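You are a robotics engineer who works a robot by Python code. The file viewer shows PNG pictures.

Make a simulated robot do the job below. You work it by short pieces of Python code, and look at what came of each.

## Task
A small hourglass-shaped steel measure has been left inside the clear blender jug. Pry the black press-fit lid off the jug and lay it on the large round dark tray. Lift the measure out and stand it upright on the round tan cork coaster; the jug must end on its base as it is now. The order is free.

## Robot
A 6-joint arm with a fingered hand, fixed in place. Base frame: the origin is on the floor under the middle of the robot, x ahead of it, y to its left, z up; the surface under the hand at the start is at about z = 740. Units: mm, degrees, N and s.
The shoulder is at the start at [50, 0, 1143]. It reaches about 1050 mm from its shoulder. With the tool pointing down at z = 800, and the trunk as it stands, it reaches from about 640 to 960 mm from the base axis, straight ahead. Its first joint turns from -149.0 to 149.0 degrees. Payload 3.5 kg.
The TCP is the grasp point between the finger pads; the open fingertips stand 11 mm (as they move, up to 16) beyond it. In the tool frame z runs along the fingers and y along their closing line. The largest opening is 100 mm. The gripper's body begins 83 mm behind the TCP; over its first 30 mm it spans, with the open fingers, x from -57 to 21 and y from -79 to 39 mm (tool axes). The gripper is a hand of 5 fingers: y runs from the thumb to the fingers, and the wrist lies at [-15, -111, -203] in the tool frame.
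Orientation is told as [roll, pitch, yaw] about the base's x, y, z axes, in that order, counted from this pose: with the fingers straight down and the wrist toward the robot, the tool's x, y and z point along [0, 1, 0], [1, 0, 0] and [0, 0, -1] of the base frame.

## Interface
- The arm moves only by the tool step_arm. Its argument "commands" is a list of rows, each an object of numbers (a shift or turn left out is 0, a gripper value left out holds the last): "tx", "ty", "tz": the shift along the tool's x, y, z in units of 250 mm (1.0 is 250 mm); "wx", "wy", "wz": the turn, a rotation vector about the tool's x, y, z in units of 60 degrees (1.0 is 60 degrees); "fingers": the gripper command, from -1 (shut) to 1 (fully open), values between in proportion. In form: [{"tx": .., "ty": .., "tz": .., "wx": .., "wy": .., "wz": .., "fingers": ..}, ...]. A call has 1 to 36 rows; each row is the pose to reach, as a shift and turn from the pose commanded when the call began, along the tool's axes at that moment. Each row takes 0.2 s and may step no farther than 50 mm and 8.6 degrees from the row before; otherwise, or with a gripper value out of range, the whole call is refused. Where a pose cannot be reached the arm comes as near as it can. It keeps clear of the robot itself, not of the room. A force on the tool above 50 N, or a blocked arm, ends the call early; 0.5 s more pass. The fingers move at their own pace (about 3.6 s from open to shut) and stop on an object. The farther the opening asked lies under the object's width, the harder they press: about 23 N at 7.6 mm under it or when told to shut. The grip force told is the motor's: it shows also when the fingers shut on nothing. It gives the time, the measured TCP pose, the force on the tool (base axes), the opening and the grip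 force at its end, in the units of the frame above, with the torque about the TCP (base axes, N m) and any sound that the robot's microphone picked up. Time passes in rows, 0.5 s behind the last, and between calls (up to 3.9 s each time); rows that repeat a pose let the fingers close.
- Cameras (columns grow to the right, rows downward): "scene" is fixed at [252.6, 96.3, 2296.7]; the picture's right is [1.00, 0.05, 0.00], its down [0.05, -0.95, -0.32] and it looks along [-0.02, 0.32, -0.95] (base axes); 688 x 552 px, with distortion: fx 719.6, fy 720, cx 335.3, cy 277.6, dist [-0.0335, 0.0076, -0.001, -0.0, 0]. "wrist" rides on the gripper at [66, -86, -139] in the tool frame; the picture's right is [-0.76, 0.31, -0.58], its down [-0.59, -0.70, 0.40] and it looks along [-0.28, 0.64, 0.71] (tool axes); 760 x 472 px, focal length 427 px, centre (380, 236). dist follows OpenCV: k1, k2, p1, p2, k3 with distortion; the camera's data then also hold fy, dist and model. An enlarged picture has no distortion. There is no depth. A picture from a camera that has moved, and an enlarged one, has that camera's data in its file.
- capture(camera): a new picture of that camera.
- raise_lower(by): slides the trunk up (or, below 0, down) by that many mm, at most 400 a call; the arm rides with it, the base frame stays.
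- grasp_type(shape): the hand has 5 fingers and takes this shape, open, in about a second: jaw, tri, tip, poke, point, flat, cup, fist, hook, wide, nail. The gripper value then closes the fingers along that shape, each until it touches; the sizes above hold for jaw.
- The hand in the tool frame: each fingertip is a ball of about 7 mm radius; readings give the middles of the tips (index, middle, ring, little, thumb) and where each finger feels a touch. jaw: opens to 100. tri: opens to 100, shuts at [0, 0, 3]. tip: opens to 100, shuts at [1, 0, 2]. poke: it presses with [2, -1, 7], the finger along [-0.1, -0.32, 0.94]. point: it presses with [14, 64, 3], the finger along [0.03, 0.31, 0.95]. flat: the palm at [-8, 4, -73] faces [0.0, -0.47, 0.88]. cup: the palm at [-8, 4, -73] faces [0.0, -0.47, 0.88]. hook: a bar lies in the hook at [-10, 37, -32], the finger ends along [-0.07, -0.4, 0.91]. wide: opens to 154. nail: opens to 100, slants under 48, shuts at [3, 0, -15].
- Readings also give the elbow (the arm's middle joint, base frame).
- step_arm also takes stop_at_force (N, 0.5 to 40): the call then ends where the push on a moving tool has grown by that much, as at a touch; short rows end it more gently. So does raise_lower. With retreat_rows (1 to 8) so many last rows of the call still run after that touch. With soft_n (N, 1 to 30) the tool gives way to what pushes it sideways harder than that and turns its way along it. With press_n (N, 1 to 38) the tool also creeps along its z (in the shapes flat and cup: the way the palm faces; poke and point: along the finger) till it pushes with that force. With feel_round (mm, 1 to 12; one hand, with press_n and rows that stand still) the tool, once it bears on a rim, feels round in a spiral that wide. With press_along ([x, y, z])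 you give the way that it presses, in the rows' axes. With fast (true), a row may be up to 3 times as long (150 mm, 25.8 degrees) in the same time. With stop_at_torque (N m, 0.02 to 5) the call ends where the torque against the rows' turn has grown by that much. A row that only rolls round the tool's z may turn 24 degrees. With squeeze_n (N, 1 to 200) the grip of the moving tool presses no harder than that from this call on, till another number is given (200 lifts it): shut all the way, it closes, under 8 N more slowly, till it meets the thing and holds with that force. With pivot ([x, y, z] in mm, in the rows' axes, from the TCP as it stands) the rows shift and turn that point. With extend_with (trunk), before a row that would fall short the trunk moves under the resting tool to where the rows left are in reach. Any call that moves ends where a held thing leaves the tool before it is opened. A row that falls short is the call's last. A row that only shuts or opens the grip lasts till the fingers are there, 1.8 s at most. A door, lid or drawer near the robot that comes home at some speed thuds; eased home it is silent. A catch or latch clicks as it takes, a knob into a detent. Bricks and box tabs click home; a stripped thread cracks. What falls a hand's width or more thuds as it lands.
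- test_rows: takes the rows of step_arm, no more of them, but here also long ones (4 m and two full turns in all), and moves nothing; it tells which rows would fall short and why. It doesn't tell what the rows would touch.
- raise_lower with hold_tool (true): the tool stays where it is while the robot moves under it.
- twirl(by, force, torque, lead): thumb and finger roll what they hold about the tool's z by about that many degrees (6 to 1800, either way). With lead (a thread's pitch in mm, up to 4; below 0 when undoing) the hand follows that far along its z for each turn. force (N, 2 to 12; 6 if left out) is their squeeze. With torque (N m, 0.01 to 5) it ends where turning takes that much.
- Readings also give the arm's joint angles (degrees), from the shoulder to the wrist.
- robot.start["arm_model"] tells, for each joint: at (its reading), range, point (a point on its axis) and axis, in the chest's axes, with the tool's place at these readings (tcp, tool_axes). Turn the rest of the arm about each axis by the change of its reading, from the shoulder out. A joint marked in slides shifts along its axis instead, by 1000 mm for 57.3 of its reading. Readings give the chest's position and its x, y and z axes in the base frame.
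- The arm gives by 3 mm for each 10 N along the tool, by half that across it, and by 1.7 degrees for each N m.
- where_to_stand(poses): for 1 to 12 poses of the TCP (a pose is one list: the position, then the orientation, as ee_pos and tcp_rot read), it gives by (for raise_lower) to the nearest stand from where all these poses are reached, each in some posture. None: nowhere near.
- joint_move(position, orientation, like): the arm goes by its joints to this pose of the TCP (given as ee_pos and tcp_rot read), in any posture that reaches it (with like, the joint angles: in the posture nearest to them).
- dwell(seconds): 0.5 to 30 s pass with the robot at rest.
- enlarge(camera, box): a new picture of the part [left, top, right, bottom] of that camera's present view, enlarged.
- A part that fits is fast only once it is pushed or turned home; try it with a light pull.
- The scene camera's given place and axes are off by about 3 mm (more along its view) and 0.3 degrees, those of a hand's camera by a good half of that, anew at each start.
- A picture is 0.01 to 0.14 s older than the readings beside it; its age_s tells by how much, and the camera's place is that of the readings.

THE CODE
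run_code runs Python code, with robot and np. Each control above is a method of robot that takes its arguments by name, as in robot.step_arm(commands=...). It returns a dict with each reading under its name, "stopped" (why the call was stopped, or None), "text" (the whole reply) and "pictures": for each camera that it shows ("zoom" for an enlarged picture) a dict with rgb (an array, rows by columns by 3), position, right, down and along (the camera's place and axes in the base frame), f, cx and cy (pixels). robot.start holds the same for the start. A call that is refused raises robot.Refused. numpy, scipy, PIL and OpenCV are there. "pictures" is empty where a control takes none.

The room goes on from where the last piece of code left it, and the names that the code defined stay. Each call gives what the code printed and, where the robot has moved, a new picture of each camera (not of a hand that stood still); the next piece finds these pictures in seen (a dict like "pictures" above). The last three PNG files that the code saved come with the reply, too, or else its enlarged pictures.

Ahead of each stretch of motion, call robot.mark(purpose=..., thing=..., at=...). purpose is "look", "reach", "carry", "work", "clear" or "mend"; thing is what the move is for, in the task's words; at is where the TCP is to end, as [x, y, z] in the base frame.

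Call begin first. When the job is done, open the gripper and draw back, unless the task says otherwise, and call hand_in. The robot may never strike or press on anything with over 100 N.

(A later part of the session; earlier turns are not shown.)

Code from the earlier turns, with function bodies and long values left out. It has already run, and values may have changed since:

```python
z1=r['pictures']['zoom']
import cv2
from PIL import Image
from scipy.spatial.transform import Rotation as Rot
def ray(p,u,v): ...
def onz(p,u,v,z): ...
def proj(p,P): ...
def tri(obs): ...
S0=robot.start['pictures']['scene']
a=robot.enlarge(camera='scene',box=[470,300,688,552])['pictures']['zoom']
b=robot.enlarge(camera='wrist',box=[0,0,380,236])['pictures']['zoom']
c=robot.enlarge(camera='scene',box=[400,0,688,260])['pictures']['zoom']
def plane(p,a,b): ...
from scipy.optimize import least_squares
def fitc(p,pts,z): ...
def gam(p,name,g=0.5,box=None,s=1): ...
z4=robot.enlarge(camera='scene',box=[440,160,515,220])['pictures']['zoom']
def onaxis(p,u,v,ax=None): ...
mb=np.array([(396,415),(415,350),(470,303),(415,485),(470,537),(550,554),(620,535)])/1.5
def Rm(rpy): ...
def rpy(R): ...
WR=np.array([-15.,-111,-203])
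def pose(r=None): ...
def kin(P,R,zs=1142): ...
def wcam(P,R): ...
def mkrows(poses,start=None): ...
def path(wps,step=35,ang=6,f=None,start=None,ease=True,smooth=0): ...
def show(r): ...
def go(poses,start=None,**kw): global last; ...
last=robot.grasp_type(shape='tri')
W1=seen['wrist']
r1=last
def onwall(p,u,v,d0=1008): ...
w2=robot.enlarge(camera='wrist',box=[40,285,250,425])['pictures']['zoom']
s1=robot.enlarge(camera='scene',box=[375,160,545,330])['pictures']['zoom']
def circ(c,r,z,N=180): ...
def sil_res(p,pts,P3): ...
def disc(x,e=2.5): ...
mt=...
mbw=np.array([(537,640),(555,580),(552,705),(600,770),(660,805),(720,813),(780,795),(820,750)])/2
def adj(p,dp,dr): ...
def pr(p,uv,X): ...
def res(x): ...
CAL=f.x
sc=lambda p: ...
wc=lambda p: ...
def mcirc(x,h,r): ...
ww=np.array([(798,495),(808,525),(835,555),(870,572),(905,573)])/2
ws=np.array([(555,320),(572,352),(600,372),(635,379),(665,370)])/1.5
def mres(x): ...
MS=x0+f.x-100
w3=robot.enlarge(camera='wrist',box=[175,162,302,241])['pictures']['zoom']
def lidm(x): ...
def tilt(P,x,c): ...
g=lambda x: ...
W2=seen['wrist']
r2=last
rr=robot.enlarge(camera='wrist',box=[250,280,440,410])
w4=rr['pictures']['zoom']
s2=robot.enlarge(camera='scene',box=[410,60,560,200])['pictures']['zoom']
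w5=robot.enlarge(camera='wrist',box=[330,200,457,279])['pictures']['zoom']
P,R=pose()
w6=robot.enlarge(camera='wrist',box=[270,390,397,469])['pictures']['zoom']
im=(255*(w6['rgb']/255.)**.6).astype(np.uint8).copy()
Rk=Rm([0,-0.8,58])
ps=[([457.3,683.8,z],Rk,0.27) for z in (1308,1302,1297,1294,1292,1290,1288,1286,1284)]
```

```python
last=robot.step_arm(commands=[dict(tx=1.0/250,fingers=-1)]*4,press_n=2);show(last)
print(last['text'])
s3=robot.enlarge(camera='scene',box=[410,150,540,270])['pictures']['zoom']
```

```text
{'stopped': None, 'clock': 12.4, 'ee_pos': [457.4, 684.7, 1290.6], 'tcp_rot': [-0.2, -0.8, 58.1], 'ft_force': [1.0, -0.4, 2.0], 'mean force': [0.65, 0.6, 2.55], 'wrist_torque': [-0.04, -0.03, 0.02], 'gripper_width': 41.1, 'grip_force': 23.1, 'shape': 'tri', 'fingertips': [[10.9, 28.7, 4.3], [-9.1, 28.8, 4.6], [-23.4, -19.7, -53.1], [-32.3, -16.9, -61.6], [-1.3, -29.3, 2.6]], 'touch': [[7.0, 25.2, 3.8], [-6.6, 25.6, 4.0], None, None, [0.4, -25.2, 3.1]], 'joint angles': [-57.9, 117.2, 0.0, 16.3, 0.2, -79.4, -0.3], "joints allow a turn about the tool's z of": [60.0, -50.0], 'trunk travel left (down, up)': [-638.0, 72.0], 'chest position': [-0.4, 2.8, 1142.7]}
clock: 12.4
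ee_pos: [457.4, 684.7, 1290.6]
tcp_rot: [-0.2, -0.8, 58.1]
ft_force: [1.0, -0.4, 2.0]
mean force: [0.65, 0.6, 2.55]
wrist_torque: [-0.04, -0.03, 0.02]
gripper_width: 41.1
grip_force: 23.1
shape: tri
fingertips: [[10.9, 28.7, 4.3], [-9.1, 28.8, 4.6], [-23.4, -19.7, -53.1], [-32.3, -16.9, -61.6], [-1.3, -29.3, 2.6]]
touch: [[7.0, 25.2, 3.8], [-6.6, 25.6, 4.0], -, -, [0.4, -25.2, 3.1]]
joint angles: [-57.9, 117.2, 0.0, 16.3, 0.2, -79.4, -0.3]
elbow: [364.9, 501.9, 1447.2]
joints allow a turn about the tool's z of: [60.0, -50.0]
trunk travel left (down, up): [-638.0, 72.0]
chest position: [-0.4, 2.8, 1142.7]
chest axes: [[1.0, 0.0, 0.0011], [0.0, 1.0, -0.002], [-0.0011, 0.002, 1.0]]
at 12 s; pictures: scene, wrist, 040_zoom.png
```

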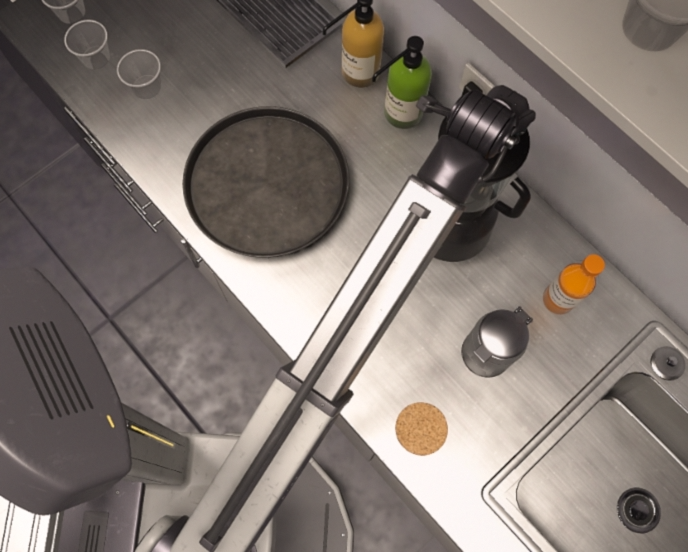

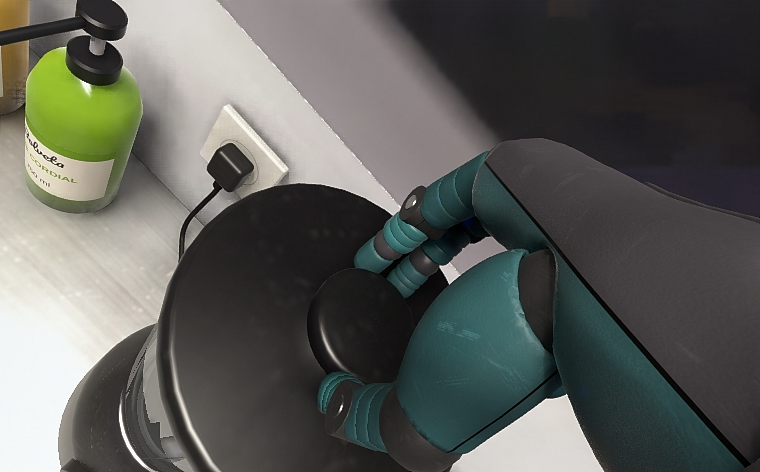

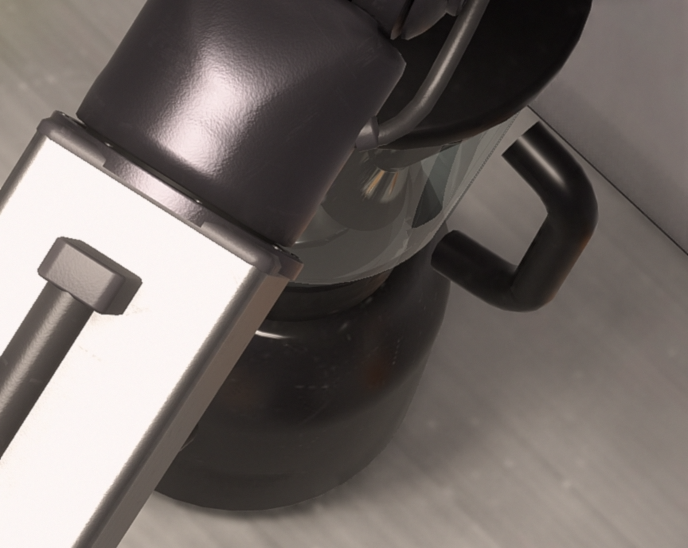

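```python
robot.mark(purpose='work',thing='black press-fit lid',at=[456.5,683,1299])
Pg,Rg=pose()
rows=[dict(wx=-4*k/6/60,tz=-3.5*k/6/250) for k in range(1,7)]
last=robot.step_arm(commands=rows,pivot=[0,-68,26]);show(last)
s4=robot.enlarge(camera='scene',box=[410,150,540,270])['pictures']['zoom']
```

```text
{'stopped': None, 'clock': 14.0, 'ee_pos': [456.9, 681.9, 1297.2], 'tcp_rot': [-0.4, -4.9, 58.2], 'ft_force': [0.5, -0.7, -0.9], 'wrist_torque': [-0.01, -0.02, 0.02], 'gripper_width': 40.6, 'grip_force': 23.1, 'shape': 'tri', 'fingertips': [[9.7, 27.6, 4.3], [-9.1, 28.8, 4.6], [-23.4, -18.8, -55.0], [-32.3, -16.9, -61.6], [-1.3, -29.3, 2.6]], 'touch': [[6.5, 24.9, 3.8], [-6.4, 25.3, 3.3], None, None, [0.3, -24.5, 3.0]], 'joint angles': [-58.0, 117.6, 0.0, 15.5, 0.0, -75.8, -0.4], "joints allow a turn about the tool's z of": [70.0, -50.0], 'trunk travel left (down, up)': [-638.0, 72.0], 'chest position': [-0.4, 2.8, 1142.7]}
at 14 s; pictures: scene, wrist, 043_zoom.png
```

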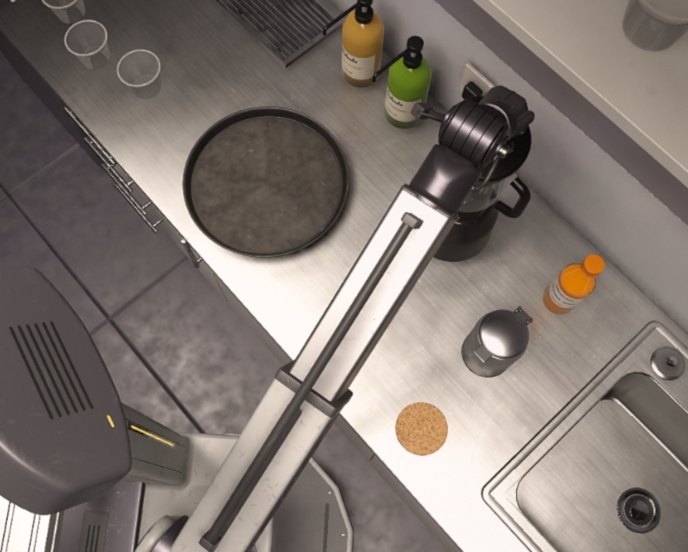

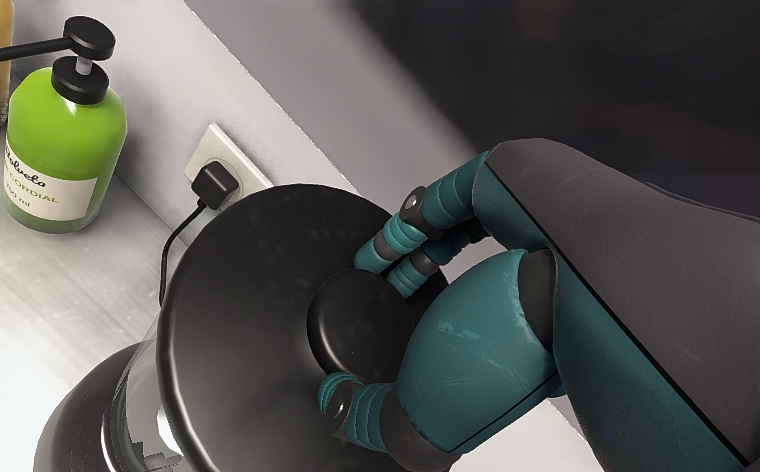

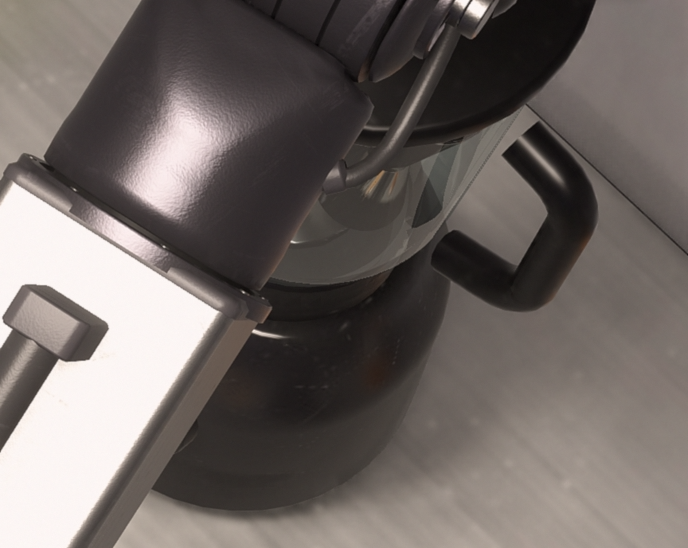

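```python
def res2(x):
    s=lambda p:adj(p,x[0:3],x[3:6]);w=lambda p:adj(p,x[6:9],x[9:12])
    zc=x[17]
    C=onz(s(z1),218,36,zc);D=onz(s(z1),688,472,zc);A=onz(b,0,39,zc);B=onz(b,760,183,zc);E=onz(W2,133,162,zc);F=onz(w(w2),20/2,12/2,zc);G=onz(w(w2),1090/2,868/2,zc)
    nn=np.array([np.cos(x[18]),np.sin(x[18]),0])
    return np.r_[res(x[:18]),(x[12:15]-[457.4,683.8,1291])/1.0,(np.array([C,D,F,G])@nn-x[19])/1.5,(np.array([A,B,E])@nn-x[19])/4]
f=least_squares(res2,np.r_[CAL,np.arctan2(.704,.71),990]);np.set_printoptions(suppress=True);print(f.x.round(2),f.cost,f.fun[-7:].round(1));CAL=f.x
for z in (920,930,945): print(z,fitc(sc(S0),[(184,181),(205,132),(265,107),(325,128),(349,180),(325,234),(265,257),(206,234)],z))
ps=path([([457,683,1335],Rm([0,-4,58])),([330,685,1340],Rm([0,-2,66])),([150,725,1270],Rm([0,-0.8,80])),([66,750,1120],Rm([0,-0.8,85])),([62,750,995],Rm([0,-0.8,85]))],step=35,smooth=1.0)
print(len(ps),[p[0].round() .tolist() for p in ps[:6]],robot.test_rows(commands=mkrows(ps))['text'])
```

```text
[   2.18    0.76    0.63   -0.2     0.28    0.02   -0.98   -0.38   -0.54
    0.26   -0.07   -0.18  457.52  683.87 1291.03 1092.07   83.29  917.52
    0.78  990.13] 8.759764448694906 [ 1.1  0.4 -1.8  0.2 -0.2 -0.1  0.5]
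920 (array([ 65.6, 765.9]), np.float64(175.2), array([-0.7,  2.3, -0.2, -1.5, -0.2,  1.7,  0.2, -1.6]))
930 (array([ 67. , 761.1]), np.float64(173.9), array([-0.7,  2.3, -0.2, -1.5, -0.2,  1.6,  0.2, -1.6]))
945 (array([ 69.1, 753.8]), np.float64(172.0), array([-0.7,  2.3, -0.2, -1.4, -0.2,  1.6,  0.2, -1.6]))
21 [[457.0, 682.0, 1309.0], [449.0, 683.0, 1324.0], [425.0, 683.0, 1336.0], [391.0, 684.0, 1338.0], [356.0, 685.0, 1339.0], [322.0, 688.0, 1335.0]] every row is in reach
fingertips at the last pose, as now bent (base frame): [[53.0, 780.0, 993.0], [72.0, 779.0, 993.0], [82.0, 729.0, 1052.0], [91.0, 730.0, 1059.0], [58.0, 721.0, 994.0]]
at 14 s; pictures: scene, wrist
```

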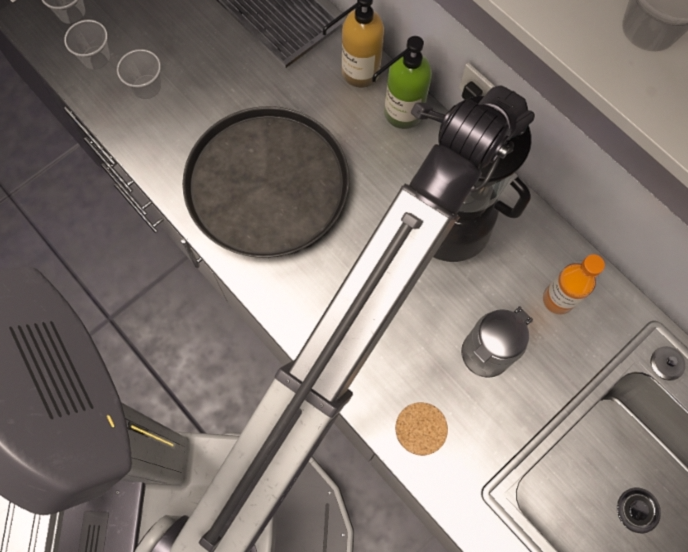

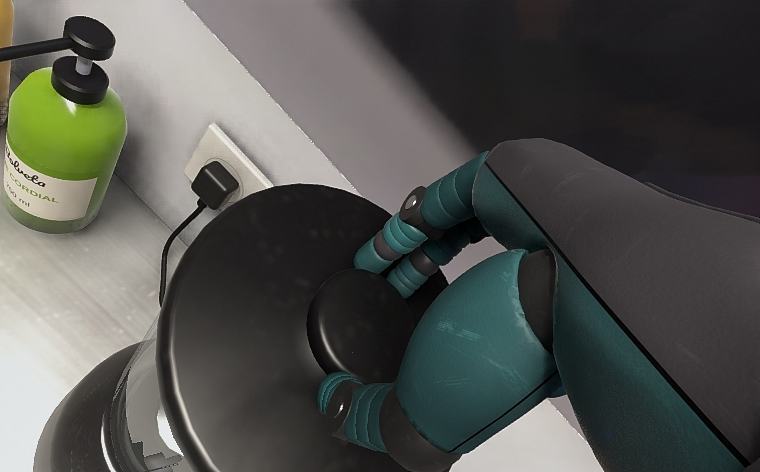

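```python
robot.mark(purpose='carry',thing='black press-fit lid',at=[68,752,962])
Ra=Rm([0,-4,58])
pre=[(np.array([457,682.5,1303]),Rm([0,-4.6,58]),None),(np.array([457,683,1312]),Ra,None),(np.array([457,683,1323]),Ra,None)]
Rt=Rm([-0.2,-0.8,85])
ps=pre+path([([455,682,1343],Ra),([330,685,1345],Rm([0,-2,66])),([150,725,1270],Rm([0,-0.8,80])),([72,750,1120],Rt),([68,752,985],Rt)],step=33,smooth=1.5,start=pre[-1][:2])
r=go(ps)
```

```text
{'stopped': None, 'clock': 20.1, 'ee_pos': [67.9, 751.7, 986.6], 'tcp_rot': [0.1, -0.8, 85.0], 'ft_force': [0.1, 1.4, -1.3], 'wrist_torque': [0.01, 0.01, -0.01], 'gripper_width': 40.5, 'grip_force': 22.8, 'shape': 'tri', 'fingertips': [[8.8, 28.0, 4.1], [-9.1, 28.8, 4.6], [-23.4, -18.8, -55.0], [-32.3, -16.9, -61.6], [-1.3, -29.3, 2.6]], 'touch': [[7.0, 24.3, 3.8], [-7.8, 25.0, 4.0], None, None, [-1.4, -25.3, 3.4]], 'joint angles': [-87.7, 94.2, 0.0, 9.0, -1.7, -56.3, 3.3], "joints allow a turn about the tool's z of": [50.0, -80.0], 'trunk travel left (down, up)': [-638.0, 72.0], 'chest position': [-3.2, 1.7, 1143.1]}
at 20 s; pictures: scene, wrist
```

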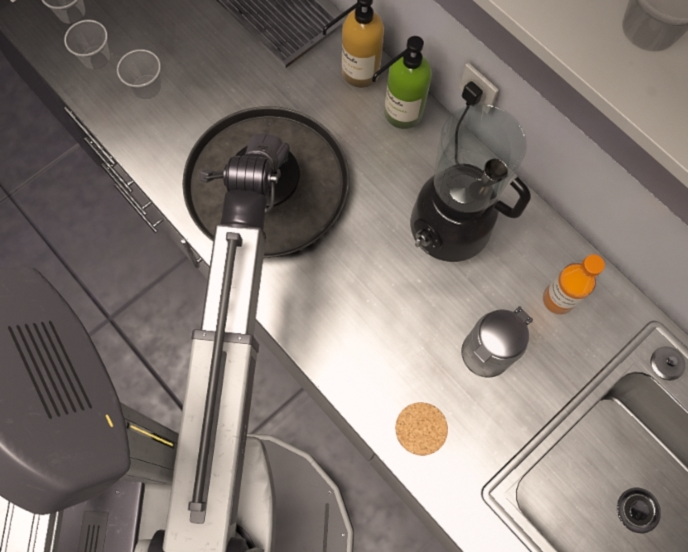

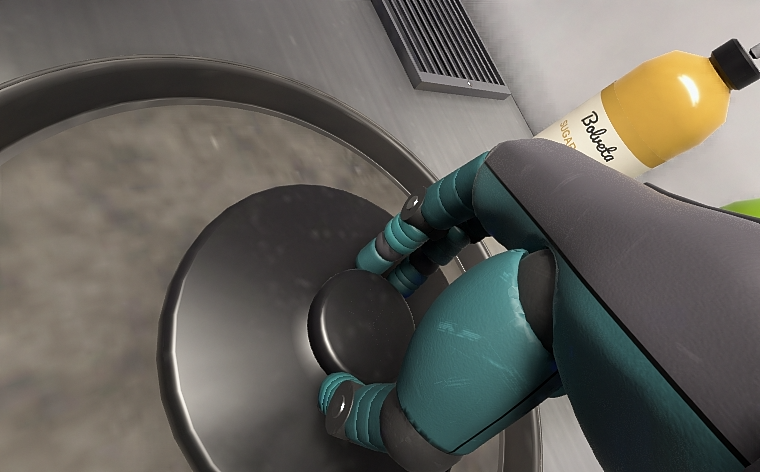

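```python
ps=[([68,752,z],Rt,None) for z in (981,976,971,967,964,961,958,955,952,949,946,943)]
r=go(ps,stop_at_force=3)
j1=robot.enlarge(camera='scene',box=[420,100,540,215])['pictures']['zoom']
j2=robot.enlarge(camera='scene',box=[455,145,525,205])['pictures']['zoom']
j3=robot.enlarge(camera='scene',box=[195,120,315,220])['pictures']['zoom']
gam(j1,'a.png',.75,s=2);gam(j2,'b.png',.7,s=2);gam(j3,'c.png',.55,s=2)
```

```text
{'stopped': "stopped in row 11: the force on the tool changed by as much as was asked; the commanded pose now lies on the row's line, as far along as the tool got", 'clock': 22.9, 'ee_pos': [65.6, 754.8, 951.3], 'tcp_rot': [-0.4, -0.8, 85.1], 'ft_force': [0.3, -0.2, 1.3], 'wrist_torque': [-0.03, 0.01, 0.05], 'gripper_width': 40.7, 'grip_force': 22.8, 'shape': 'tri', 'fingertips': [[8.8, 28.0, 4.1], [-9.1, 28.8, 4.6], [-23.4, -18.8, -55.0], [-32.3, -16.9, -61.6], [-0.2, -30.1, 0.7]], 'touch': [[7.7, 25.2, 4.3], [-7.5, 24.5, 3.7], None, None, [0.4, -24.3, 2.0]], 'joint angles': [-88.0, 91.0, 0.0, 9.0, -2.6, -53.2, 3.8], "joints allow a turn about the tool's z of": [50.0, -120.0], 'trunk travel left (down, up)': [-638.0, 72.0], 'chest position': [-3.2, 1.6, 1143.1], 'stopped in row 11': "the force on the tool changed by as much as was asked; the commanded pose now lies on the row's line, as far along as the tool got"}
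at 23 s; pictures: scene, wrist, a.png, b.png, c.png
```

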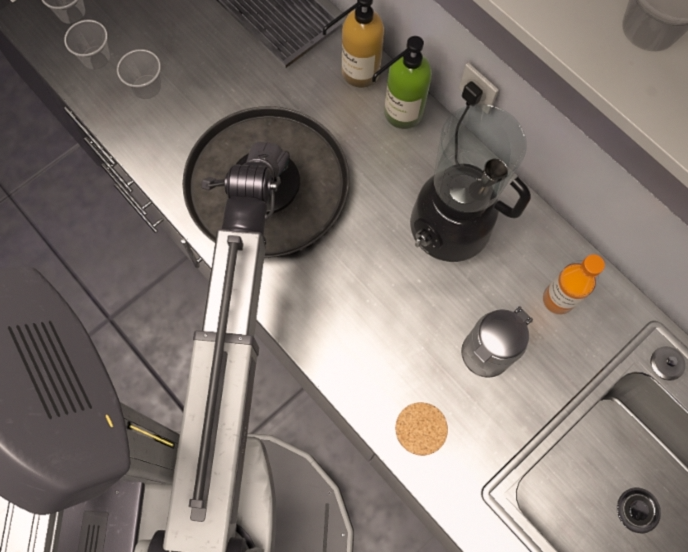

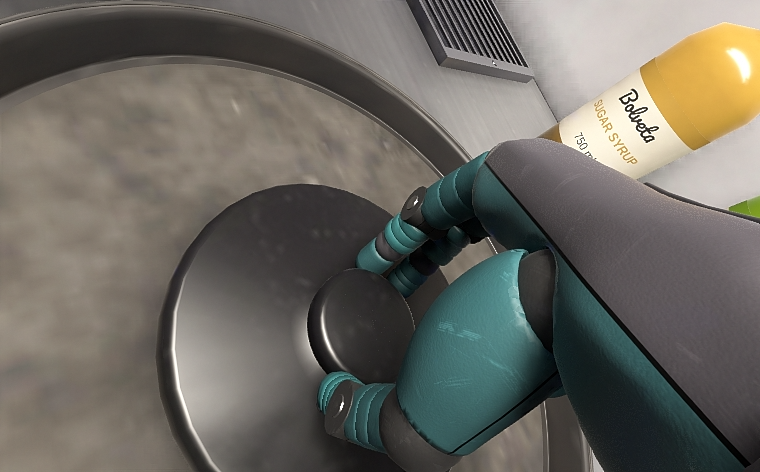

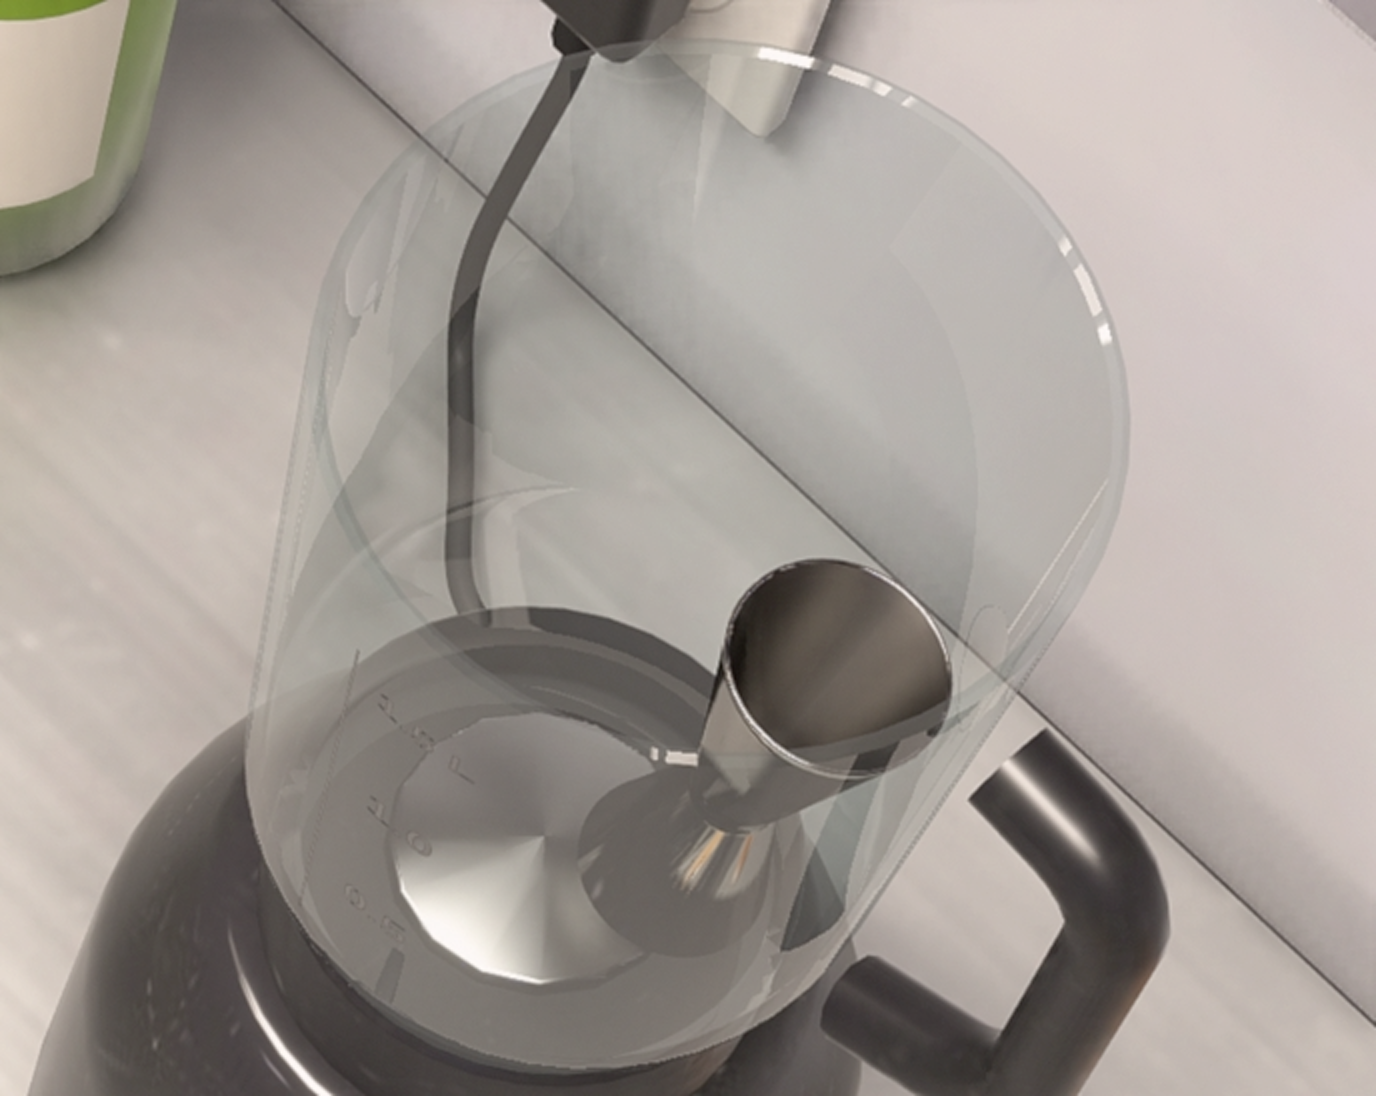

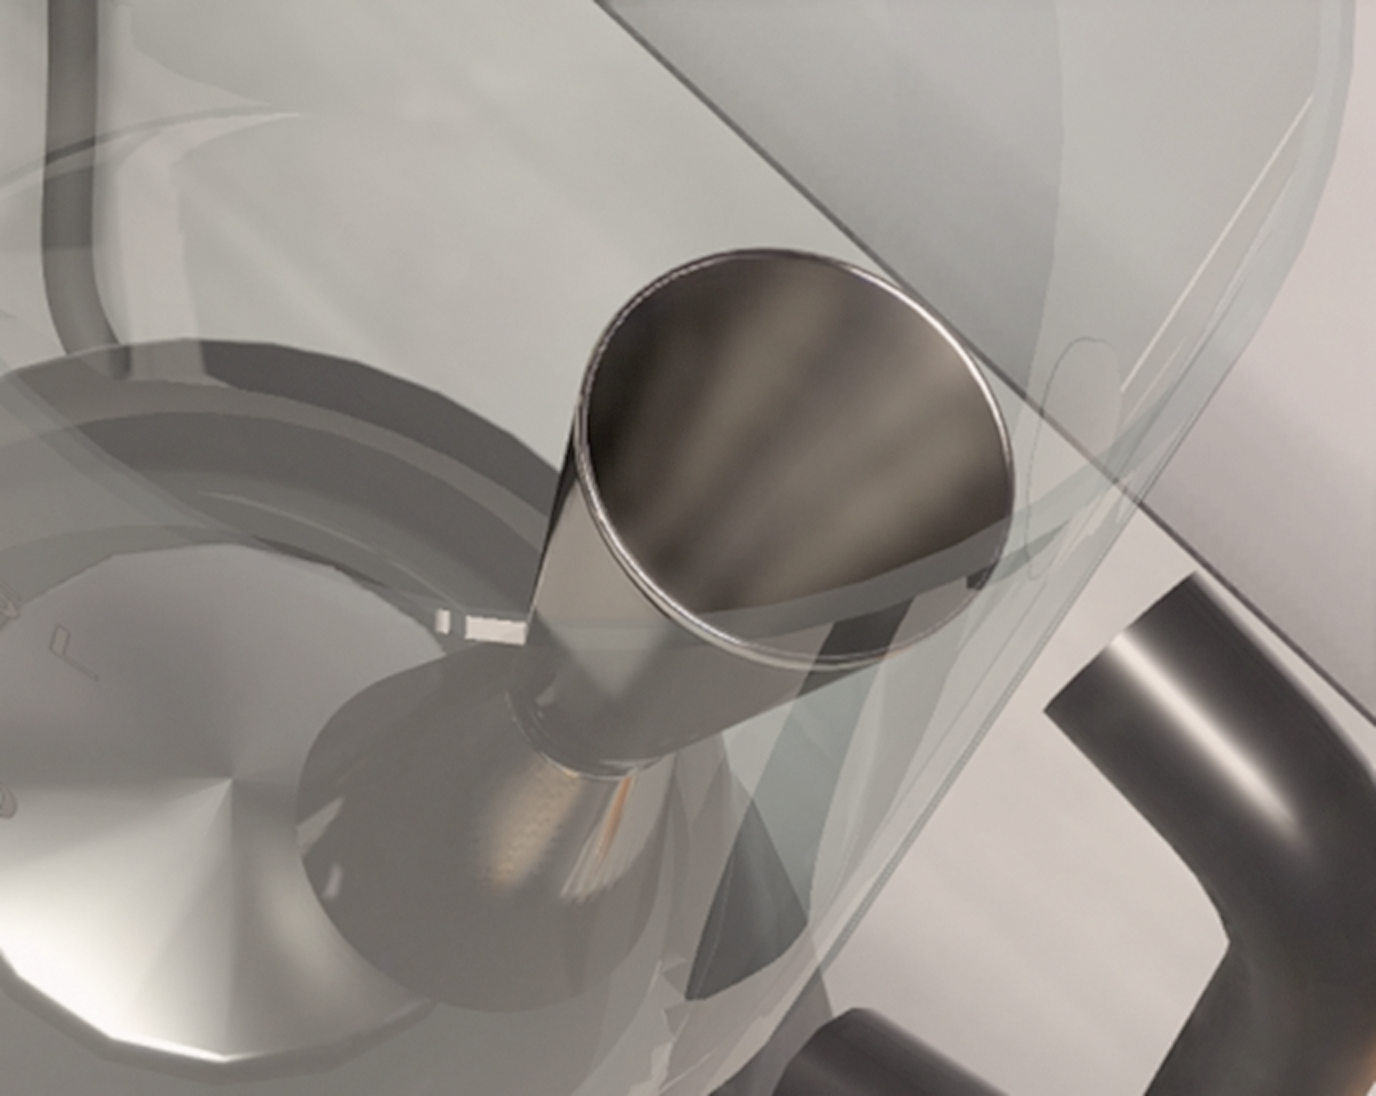

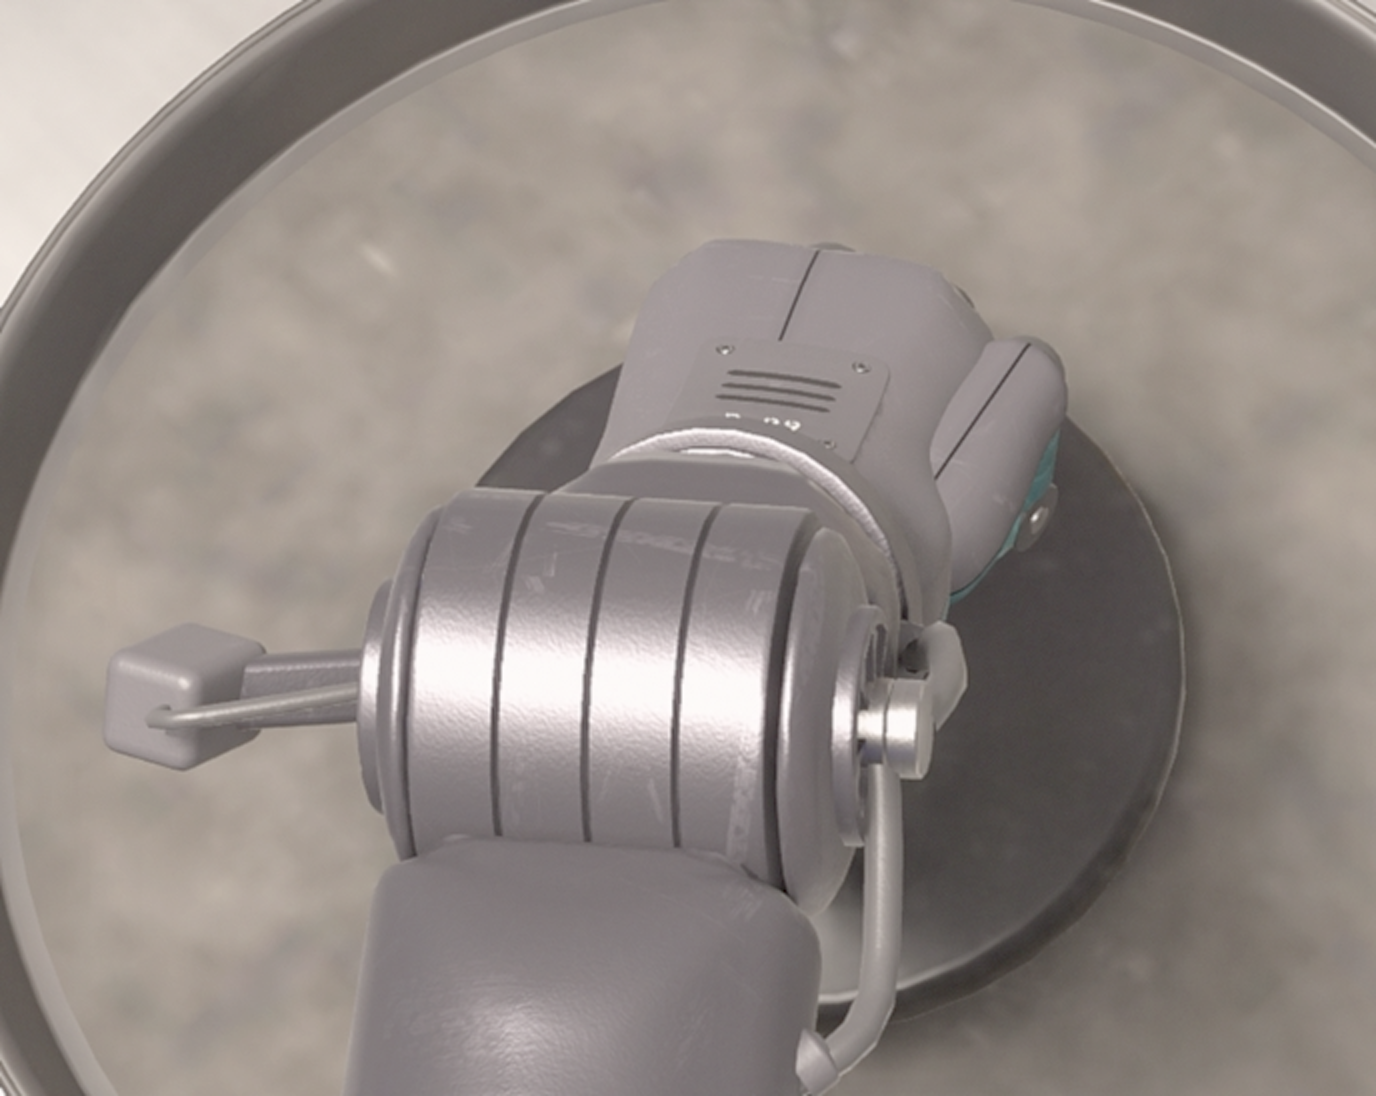

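```python
r3=last;W3=seen['wrist']
rimo=np.array([(312,340),(345,235),(420,135),(520,68),(700,40),(830,58),(950,112),(1060,215),(1118,330),(1130,430),(1112,530),(680,765),(340,540)])/2
for z in (1258,1262,1266): print(z,fitc(sc(j1),rimo,z))
mts=np.array([(574,420),(595,340),(660,275),(765,247),(870,275),(960,340),(1005,420),(1014,490),(990,585),(930,642),(845,667),(740,645),(650,585),(595,505)])/2
def mres(x):
    B=mcirc(x,0,x[5]);Wm=mcirc(x,x[6],x[7]);T=mcirc(x,x[8],x[9])
    return sil_res(wc(w2),mbw,B)+sil_res(sc(z4),mb,B)+sil_res(wc(w2),ww,Wm)+sil_res(sc(z4),ws,Wm)+sil_res(wc(w2),mt,T)+sil_res(sc(j2),mts,T)
x0=MS.copy()
f=least_squares(lambda d:mres(x0+d-100),np.full(10,100.),diff_step=1e-3);MS=x0+f.x-100;print(MS.round(1),np.round(f.fun,1));print('top',mcirc(MS,MS[8],0)[0])
AX=np.array([457.5,683.9])
# outer wall radius from silhouettes
for p,pts in ((sc(j1),np.array([(290,450),(270,580),(252,700),(247,780),(1060,625),(1000,715),(940,810),(880,900),(830,970)])/2),(wc(W1),[(100,190),(70,243),(45,293),(22,345),(280,310),(240,355),(200,395)])):
    for u,v in pts:
        X=onaxis(p,u,v,AX);print(X[2],np.linalg.norm(X[:2]-AX).round(1),end=' | ')
    print()
h1=robot.enlarge(camera='wrist',box=[300,120,760,472])['pictures']['zoom'];gam(h1,'a.png',.6,s=2)
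```

```text
1258 (array([458.8, 687.2]), np.float64(70.4), array([-0.6, -0.6, -0. ,  0.8, -0.5, -0. ,  0.3,  0.2,  0.2, -0.2, -0.3,
       -0. ,  0.9]))
1262 (array([458. , 684.9]), np.float64(70.1), array([-0.6, -0.6, -0. ,  0.8, -0.5, -0. ,  0.3,  0.2,  0.2, -0.2, -0.3,
       -0. ,  0.9]))
1266 (array([457.3, 682.7]), np.float64(69.9), array([-0.6, -0.6, -0. ,  0.8, -0.5, -0. ,  0.3,  0.2,  0.2, -0.2, -0.3,
       -0. ,  0.9]))
[ 481.9  678.9 1090.5   -0.4    9.7   19.    33.5    9.    86.5   21.9] [ 0.3 -0.4  0.5  0.  -0.2 -0.1  0.1  0.1  0.1  0.4 -0.1 -0.5 -0.5  0.3
 -0.  -0.1 -0.1 -0.  -0.  -0.3 -0.1  0.2  0.3  0.2 -0.1  0.1  0.3  0.1
 -0.1  0.1 -0.3 -0.2 -0.2 -0.2 -0.2 -0.1 -0.2 -0.3 -0.3 -0.1 -0.2  0.2
 -0.1  0.1  0.4  0.1  0.  -0.1  0.3  0.3  0.2]
top [ 496.42051741  679.6048687  1175.82165815]
1211.8 67.5 | 1163.3 64.9 | 1115.3 62.2 | 1081.9 58.9 | 1243.4 68.9 | 1206.8 66.7 | 1166.3 64.8 | 1124.9 62.5 | 1090.1 59.9 | 
1248.1 69.1 | 1202.6 67.7 | 1155.4 64.5 | 1100.5 59.2 | 1244.8 69.2 | 1194.0 69.4 | 1140.9 67.0 |
at 23 s; pictures: a.png
```

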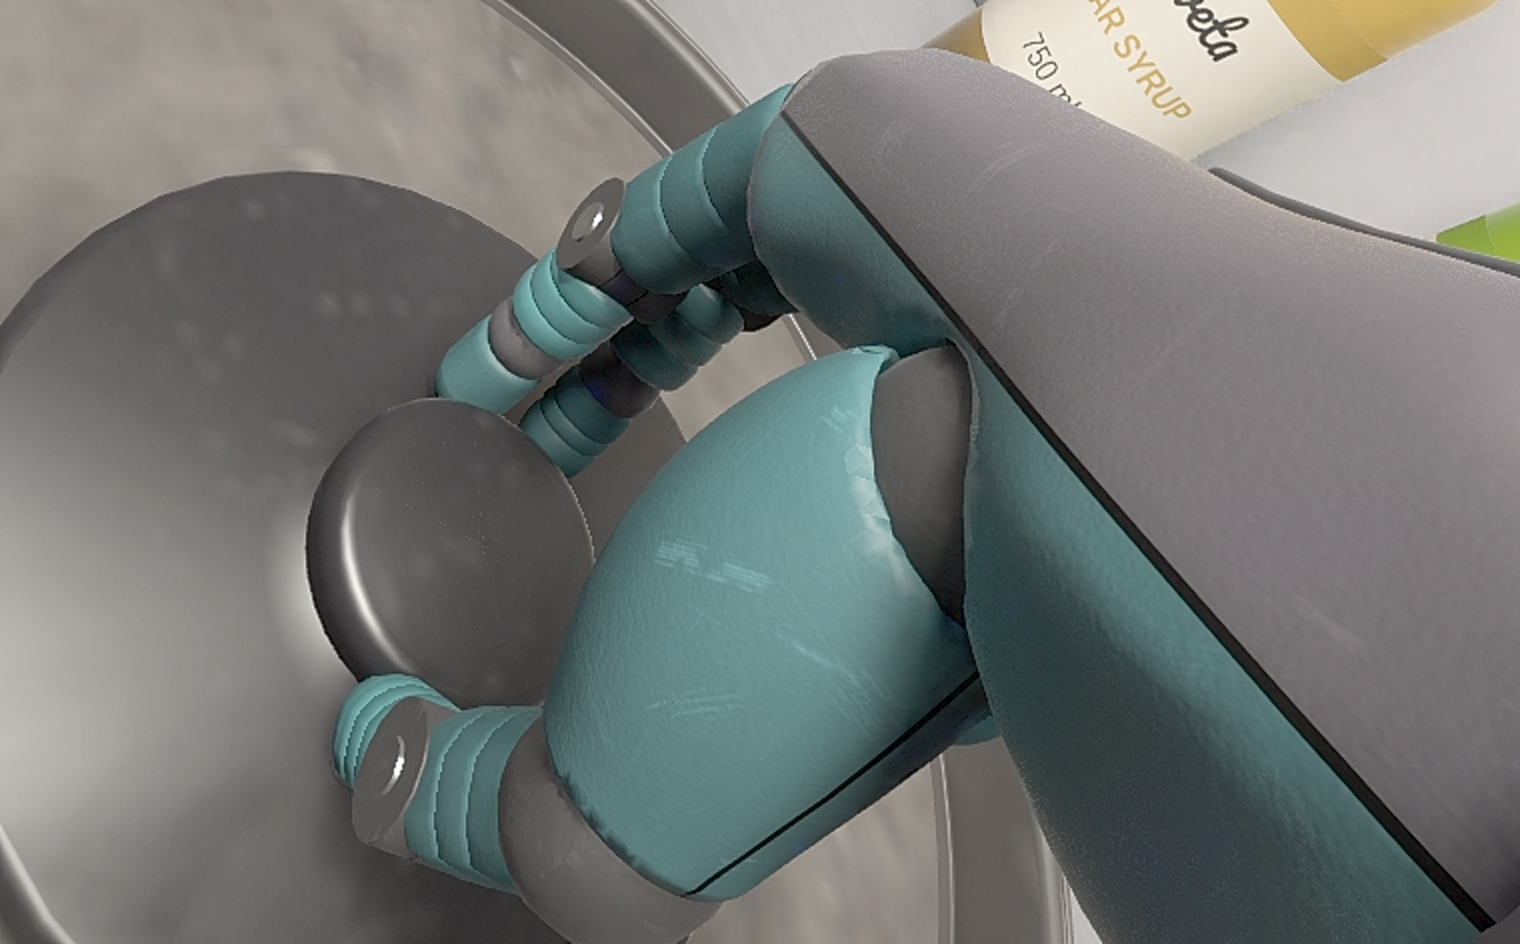

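```python
def intool(p,r):
    P,R=pose(r);q=dict(p);q['position']=R.T@(p['position']-P)
    for k in('right','down','along'): q[k]=R.T@p[k]
    return q
t1=intool(sc(s1),r1);t2=intool(sc(s2),r2);t3=intool(sc(j3),r3);th=intool(h1,r3);th['position']=th['position']+[1.5,.3,.3]
def onx(p,u,v,x):
    o,d=ray(p,u,v);return (o+d*(x-o[0])/d[0]).round(1)
for nm,a1,a2,a3 in [('screwL',(830,302),(848,192),(724,349)),('screwR',(932,366),(963,262),(861,368)),('little seam end',(1103,338),(1107,322),(1030,343)),('mid seam end',(968,178),(948,162),(818,251))]:
    X,e=tri([(t1,a1[0]/2,a1[1]/2),(t2,a2[0]/2,a2[1]/2),(t3,a3[0]/2,a3[1]/2)]);print(nm,X.round(1),np.round(e,1))
print('idx PIP',onx(th,295,110,17.5),'idx DIP',onx(th,265,170,9.5),'idx MCP',onx(th,420,80,12),'thumb IP',onx(th,196,382,8),'thumb MCP',onx(th,300,420,1),'thumb CMC',onx(th,470,245,5))
print('little PIP disc',onx(t2,1035/2,482/2,-50),onx(t3,1037/2,518/2,-50))
for nm,uv,z in [('idx PIP',(925,80),-30),('mid PIP a',(1030,38),-32),('mid PIP b',(1095,75),-32),('idx kn',(835,133),-66),('idx kn2',(875,113),-66),('ring kn',(1055,220),-68),('ring kn2',(1083,265),-66),('little',(1128,335),-68),('little2',(1118,385),-72),('little3',(1020,510),-90),('little4',(930,575),-100),('side',(760,235),-80),('thumb',(660,375),-65),('flange',(575,490),-125),('flangeR',(875,610),-125)]:
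    print(nm,onz(t1,uv[0]/2,uv[1]/2,z).round(1))
```

```text
screwL [  -1.    -1.  -113.5] [0.4 0.9 0.6]
screwR [ -25.2   -1.2 -113. ] [0.5 0.9 0.5]
little seam end [-50.1  20.  -88.6] [0.4 0.9 0.5]
mid seam end [ -9.   33.4 -87.7] [0.1 0.6 0.5]
idx PIP [ 17.5  32.5 -35.5] idx DIP [  9.5  26.4 -13.8] idx MCP [ 12.   17.6 -78.7] thumb IP [  8.  -42.5 -18.7] thumb MCP [  1.  -50.3 -51.1] thumb CMC [  5.  -26.6 -89.3]
little PIP disc [-50.   34.4 -11.4] [-50.    5.4 -48.7]
idx PIP [ 13.8  44.6 -30. ]
mid PIP a [ -0.6  63.6 -32. ]
mid PIP b [-16.5  63.9 -32. ]
idx kn [ 21.   26.3 -66. ]
idx kn2 [ 16.1  34.2 -66. ]
ring kn [-27.7  34.6 -68. ]
ring kn2 [-37.6  29.6 -66. ]
little [-53.3  22.3 -68. ]
little2 [-57.3  12.7 -72. ]
little3 [-54.9 -18.3 -90. ]
little4 [ -47.1  -38.4 -100. ]
side [ 21.6   0.9 -80. ]
thumb [ 25.  -36.4 -65. ]
flange [  21.6  -59.4 -125. ]
flangeR [ -42.3  -47.5 -125. ]
at 23 s; pictures: none, as the robot has not moved
```

```python
print('mid PIP',onx(th,380,150,-9))
P,R=pose()
robot.mark(purpose='clear',thing='black press-fit lid',at=[75,750,1050])
ps=[(P,R,0.3),(P+[0,0,4],R,0.3),(P+[0,0,16],R,0.3),(P+[0,0,40],R,0.3),(P+[3,-2,72],R,0.3),(np.array([75,750,1050.]),R,0.3)]
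r=go(ps)
if r['grip_force']<2:
    robot.mark(purpose='reach',thing='hourglass-shaped steel measure',at=[475,682,1170])
    last=robot.grasp_type(shape='tip');show(last)
```

```text
mid PIP [ -9.   33.7 -43.4]
{'stopped': None, 'clock': 26.0, 'ee_pos': [75.9, 750.0, 1048.6], 'tcp_rot': [-0.4, -0.8, 85.1], 'ft_force': [-0.8, 0.1, 0.1], 'wrist_torque': [-0.01, -0.02, 0.03], 'gripper_width': 65.7, 'grip_force': 0.0, 'shape': 'tri', 'fingertips': [[8.9, 39.1, 4.2], [-9.5, 39.6, 4.3], [-22.6, -16.2, -42.1], [-32.7, -15.5, -49.2], [-0.4, -39.9, 3.2]], 'joint angles': [-87.1, 99.8, 0.0, 9.3, -1.7, -61.9, 2.3], "joints allow a turn about the tool's z of": [60.0, -60.0], 'trunk travel left (down, up)': [-638.0, 72.0], 'chest position': [-3.1, 1.6, 1143.1]}
{'stopped': None, 'clock': 26.9, 'ee_pos': [75.9, 750.1, 1048.6], 'tcp_rot': [-0.4, -0.8, 85.1], 'ft_force': [0.3, 0.1, 0.1], 'wrist_torque': [0.02, -0.01, 0.0], 'gripper_width': 99.8, 'grip_force': 0.0, 'shape': 'tip', 'fingertips': [[1.2, 54.8, -0.8], [-9.9, -10.7, -30.0], [-22.6, -16.2, -42.1], [-32.7, -15.5, -49.2], [-0.3, -57.6, 2.7]], 'joint angles': [-87.1, 99.8, 0.0, 9.3, -1.7, -62.0, 2.4], 'trunk travel left (down, up)': [-638.0, 72.0], 'chest position': [-3.1, 1.6, 1143.1]}
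at 27 s; pictures: scene, wrist
```

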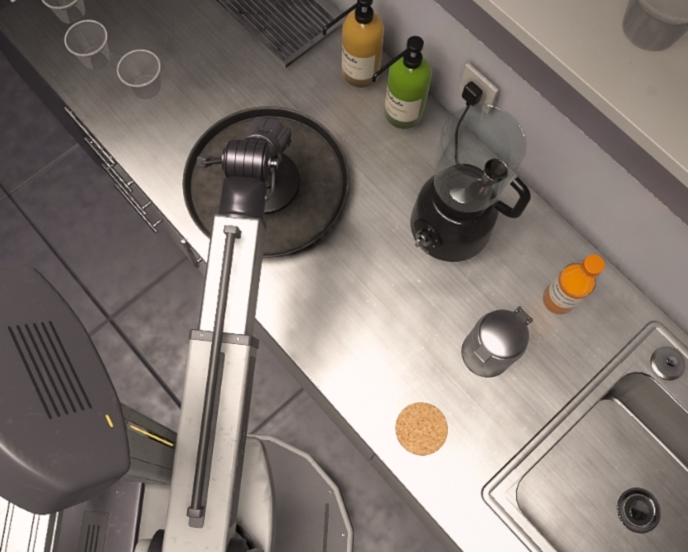

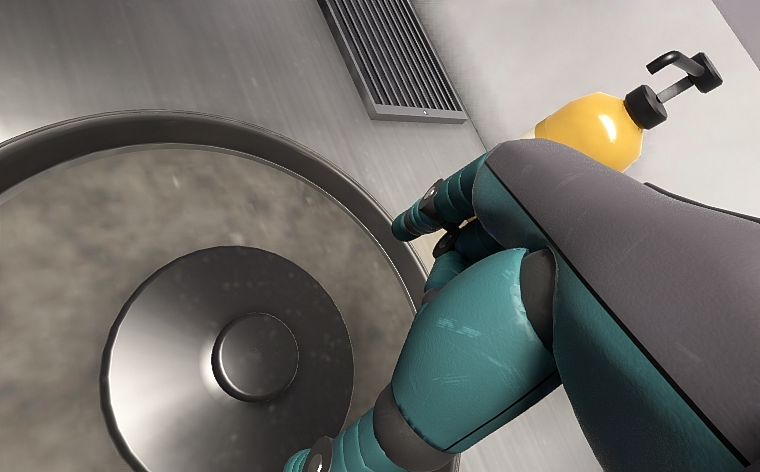

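```python
tw=intool(seen['wrist'],last);tw['position']=tw['position']+[1.5,.3,.3];print('mid PIP',onx(tw,444,246,-2))
def caps(ch):
    out=[]
    for (a,ra),(b_,rb) in zip(ch[:-1],ch[1:]):
        for t in np.linspace(0,1,6): out.append(np.r_[np.array(a)*(1-t)+np.array(b_)*t,ra*(1-t)+rb*t])
    return np.array(out)
HM={'index':caps([((2,18,3.5),7),((5,22,-14),7.5),((8,29,-35),9.5),((11,23,-78),11)]),
'thumb':caps([((0,-18,3),7),((1,-34,-17),10),((2,-43,-48),13),((6,-33,-68),18),((5,-25,-89),14)]),
'middle':caps([((-9,26,-80),10),((-9,27,-38),10),((-10,-11,-30),7)]),
'ring':caps([((-28,25,-78),10),((-27,17,-38),9),((-23,-16,-42),7)]),
'little':caps([((-38,-38,-102),10),((-46,-18,-92),10),((-48,16,-80),10),((-44,7,-49),9),((-33,-16,-49),7)]),
'back':caps([((11,23,-78),11),((8,-25,-112),12),((-38,-25,-112),12),((-28,25,-78),10)]),
'cam':caps([((70,-92,-148),20),((15,-85,-165),8)])}
fl=[]
for t in np.linspace(40,115,12):
    for a_ in np.linspace(0,2*np.pi,24,endpoint=False):
        fl.append(np.r_[WR+t*np.array([0,.6,.8])+31*(np.cos(a_)*np.array([1,0,0])+np.sin(a_)*np.array([0,.8,-.6])),1])
HM['flange']=np.array(fl)
def jugd(X):
    r=np.linalg.norm(X[:,:2]-AX,axis=1);q=np.c_[r,X[:,2]];A=np.array([59.3,1090]);B=np.array([68.6,1262.6])
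    t=np.clip((q-A)@(B-A)/((B-A)@(B-A)),0,1);return np.linalg.norm(q-A-t[:,None]*(B-A),axis=1)-1.4
def clear(P,R): return {k:round(float((jugd(v[:,:3]@R.T+P)-v[:,3]).min()),1) for k,v in HM.items()}
MR=Rot.from_rotvec(np.radians([MS[3],MS[4],0])).as_matrix();MA=MR[:,2];MT=MS[:3]+MA*MS[8]
def grasp(o,depth=13):
    R=Rm(o);y=R[:,1];e=y-(y@MA)*MA;e/=np.linalg.norm(e)
    Q=MT-MA*depth-e*(21.2-depth*.235)
    return Q-R@np.array([.7,0,3]),R
best=[]
for yw in(-20,-10,0,10,20,30):
    bb=[]
    for ro in range(-25,11,2):
        for pi in range(-16,9,2):
            P,R=grasp([ro,pi,yw]);cl=clear(P,R);bb.append((min(cl.values()),[ro,pi,yw],P.round(1),cl))
    bb.sort(key=lambda x:-x[0]);print(bb[0]);P,R=grasp(bb[0][1]);print('   ',kin(P,R),kin(P+[0,0,110],R))
print('coaster',[onz(sc(a),105,276.5,z).round(1) for z in (905,915,925)])
```

```text
mid PIP [ -2.   27.4 -32.4]
(5.9, [-1, -2, -20], array([ 477.2,  685.3, 1168.8]), {'index': 5.9, 'thumb': 22.8, 'middle': 10.6, 'ring': 12.0, 'little': 6.9, 'back': 12.0, 'cam': 45.2, 'flange': 8.2})
    {'W': array([ 362.,  715., 1368.]), 'L': 812, 'el': np.float64(16.2), 'j5': np.float64(101.1), 'nW': 761} {'W': array([ 362.,  715., 1478.]), 'L': 849, 'el': np.float64(23.3), 'j5': np.float64(106.5), 'nW': 761}
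(6.1, [-5, -2, -10], array([ 476.5,  682.3, 1169. ]), {'index': 6.1, 'thumb': 24.7, 'middle': 9.5, 'ring': 11.0, 'little': 6.2, 'back': 11.0, 'cam': 42.8, 'flange': 9.5})
    {'W': array([ 361.,  706., 1369.]), 'L': 804, 'el': np.float64(16.4), 'j5': np.float64(98.1), 'nW': 753} {'W': array([ 361.,  706., 1479.]), 'L': 841, 'el': np.float64(23.6), 'j5': np.float64(103.6), 'nW': 753}
(6.8, [-11, -2, 0], array([ 476.2,  679.4, 1169.1]), {'index': 6.8, 'thumb': 24.8, 'middle': 9.5, 'ring': 12.3, 'little': 8.7, 'back': 10.7, 'cam': 40.8, 'flange': 9.2})
    {'W': array([ 358.,  703., 1367.]), 'L': 800, 'el': np.float64(16.3), 'j5': np.float64(96.2), 'nW': 750} {'W': array([ 358.,  703., 1477.]), 'L': 838, 'el': np.float64(23.6), 'j5': np.float64(101.7), 'nW': 750}
(7.4, [-15, 0, 10], array([ 476.6,  676.4, 1169.1]), {'index': 7.4, 'thumb': 25.8, 'middle': 8.7, 'ring': 10.6, 'little': 7.5, 'back': 9.8, 'cam': 38.7, 'flange': 11.8})
    {'W': array([ 361.,  695., 1369.]), 'L': 794, 'el': np.float64(16.6), 'j5': np.float64(93.6), 'nW': 745} {'W': array([ 361.,  695., 1479.]), 'L': 832, 'el': np.float64(23.9), 'j5': np.float64(99.3), 'nW': 745}
(8.7, [-21, 2, 20], array([ 477.4,  673.7, 1169. ]), {'index': 8.7, 'thumb': 25.2, 'middle': 9.2, 'ring': 11.0, 'little': 9.7, 'back': 8.7, 'cam': 37.8, 'flange': 11.1})
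    {'W': array([ 359.,  693., 1368.]), 'L': 792, 'el': np.float64(16.5), 'j5': np.float64(91.9), 'nW': 743} {'W': array([ 359.,  693., 1478.]), 'L': 830, 'el': np.float64(23.8), 'j5': np.float64(97.7), 'nW': 743}
(9.5, [-25, 4, 30], array([ 478.6,  671.1, 1168.7]), {'index': 9.8, 'thumb': 23.5, 'middle': 10.4, 'ring': 11.6, 'little': 9.5, 'back': 9.8, 'cam': 36.6, 'flange': 10.1})
    {'W': array([ 358.,  685., 1366.]), 'L': 784, 'el': np.float64(16.6), 'j5': np.float64(89.0), 'nW': 736} {'W': array([ 358.,  685., 1476.]), 'L': 822, 'el': np.float64(24.0), 'j5': np.float64(94.9), 'nW': 736}
coaster [array([403.7, 264.1, 905. ]), array([402.6, 262.9, 915. ]), array([401.5, 261.7, 925. ])]
at 27 s; pictures: none, as the robot has not moved
```

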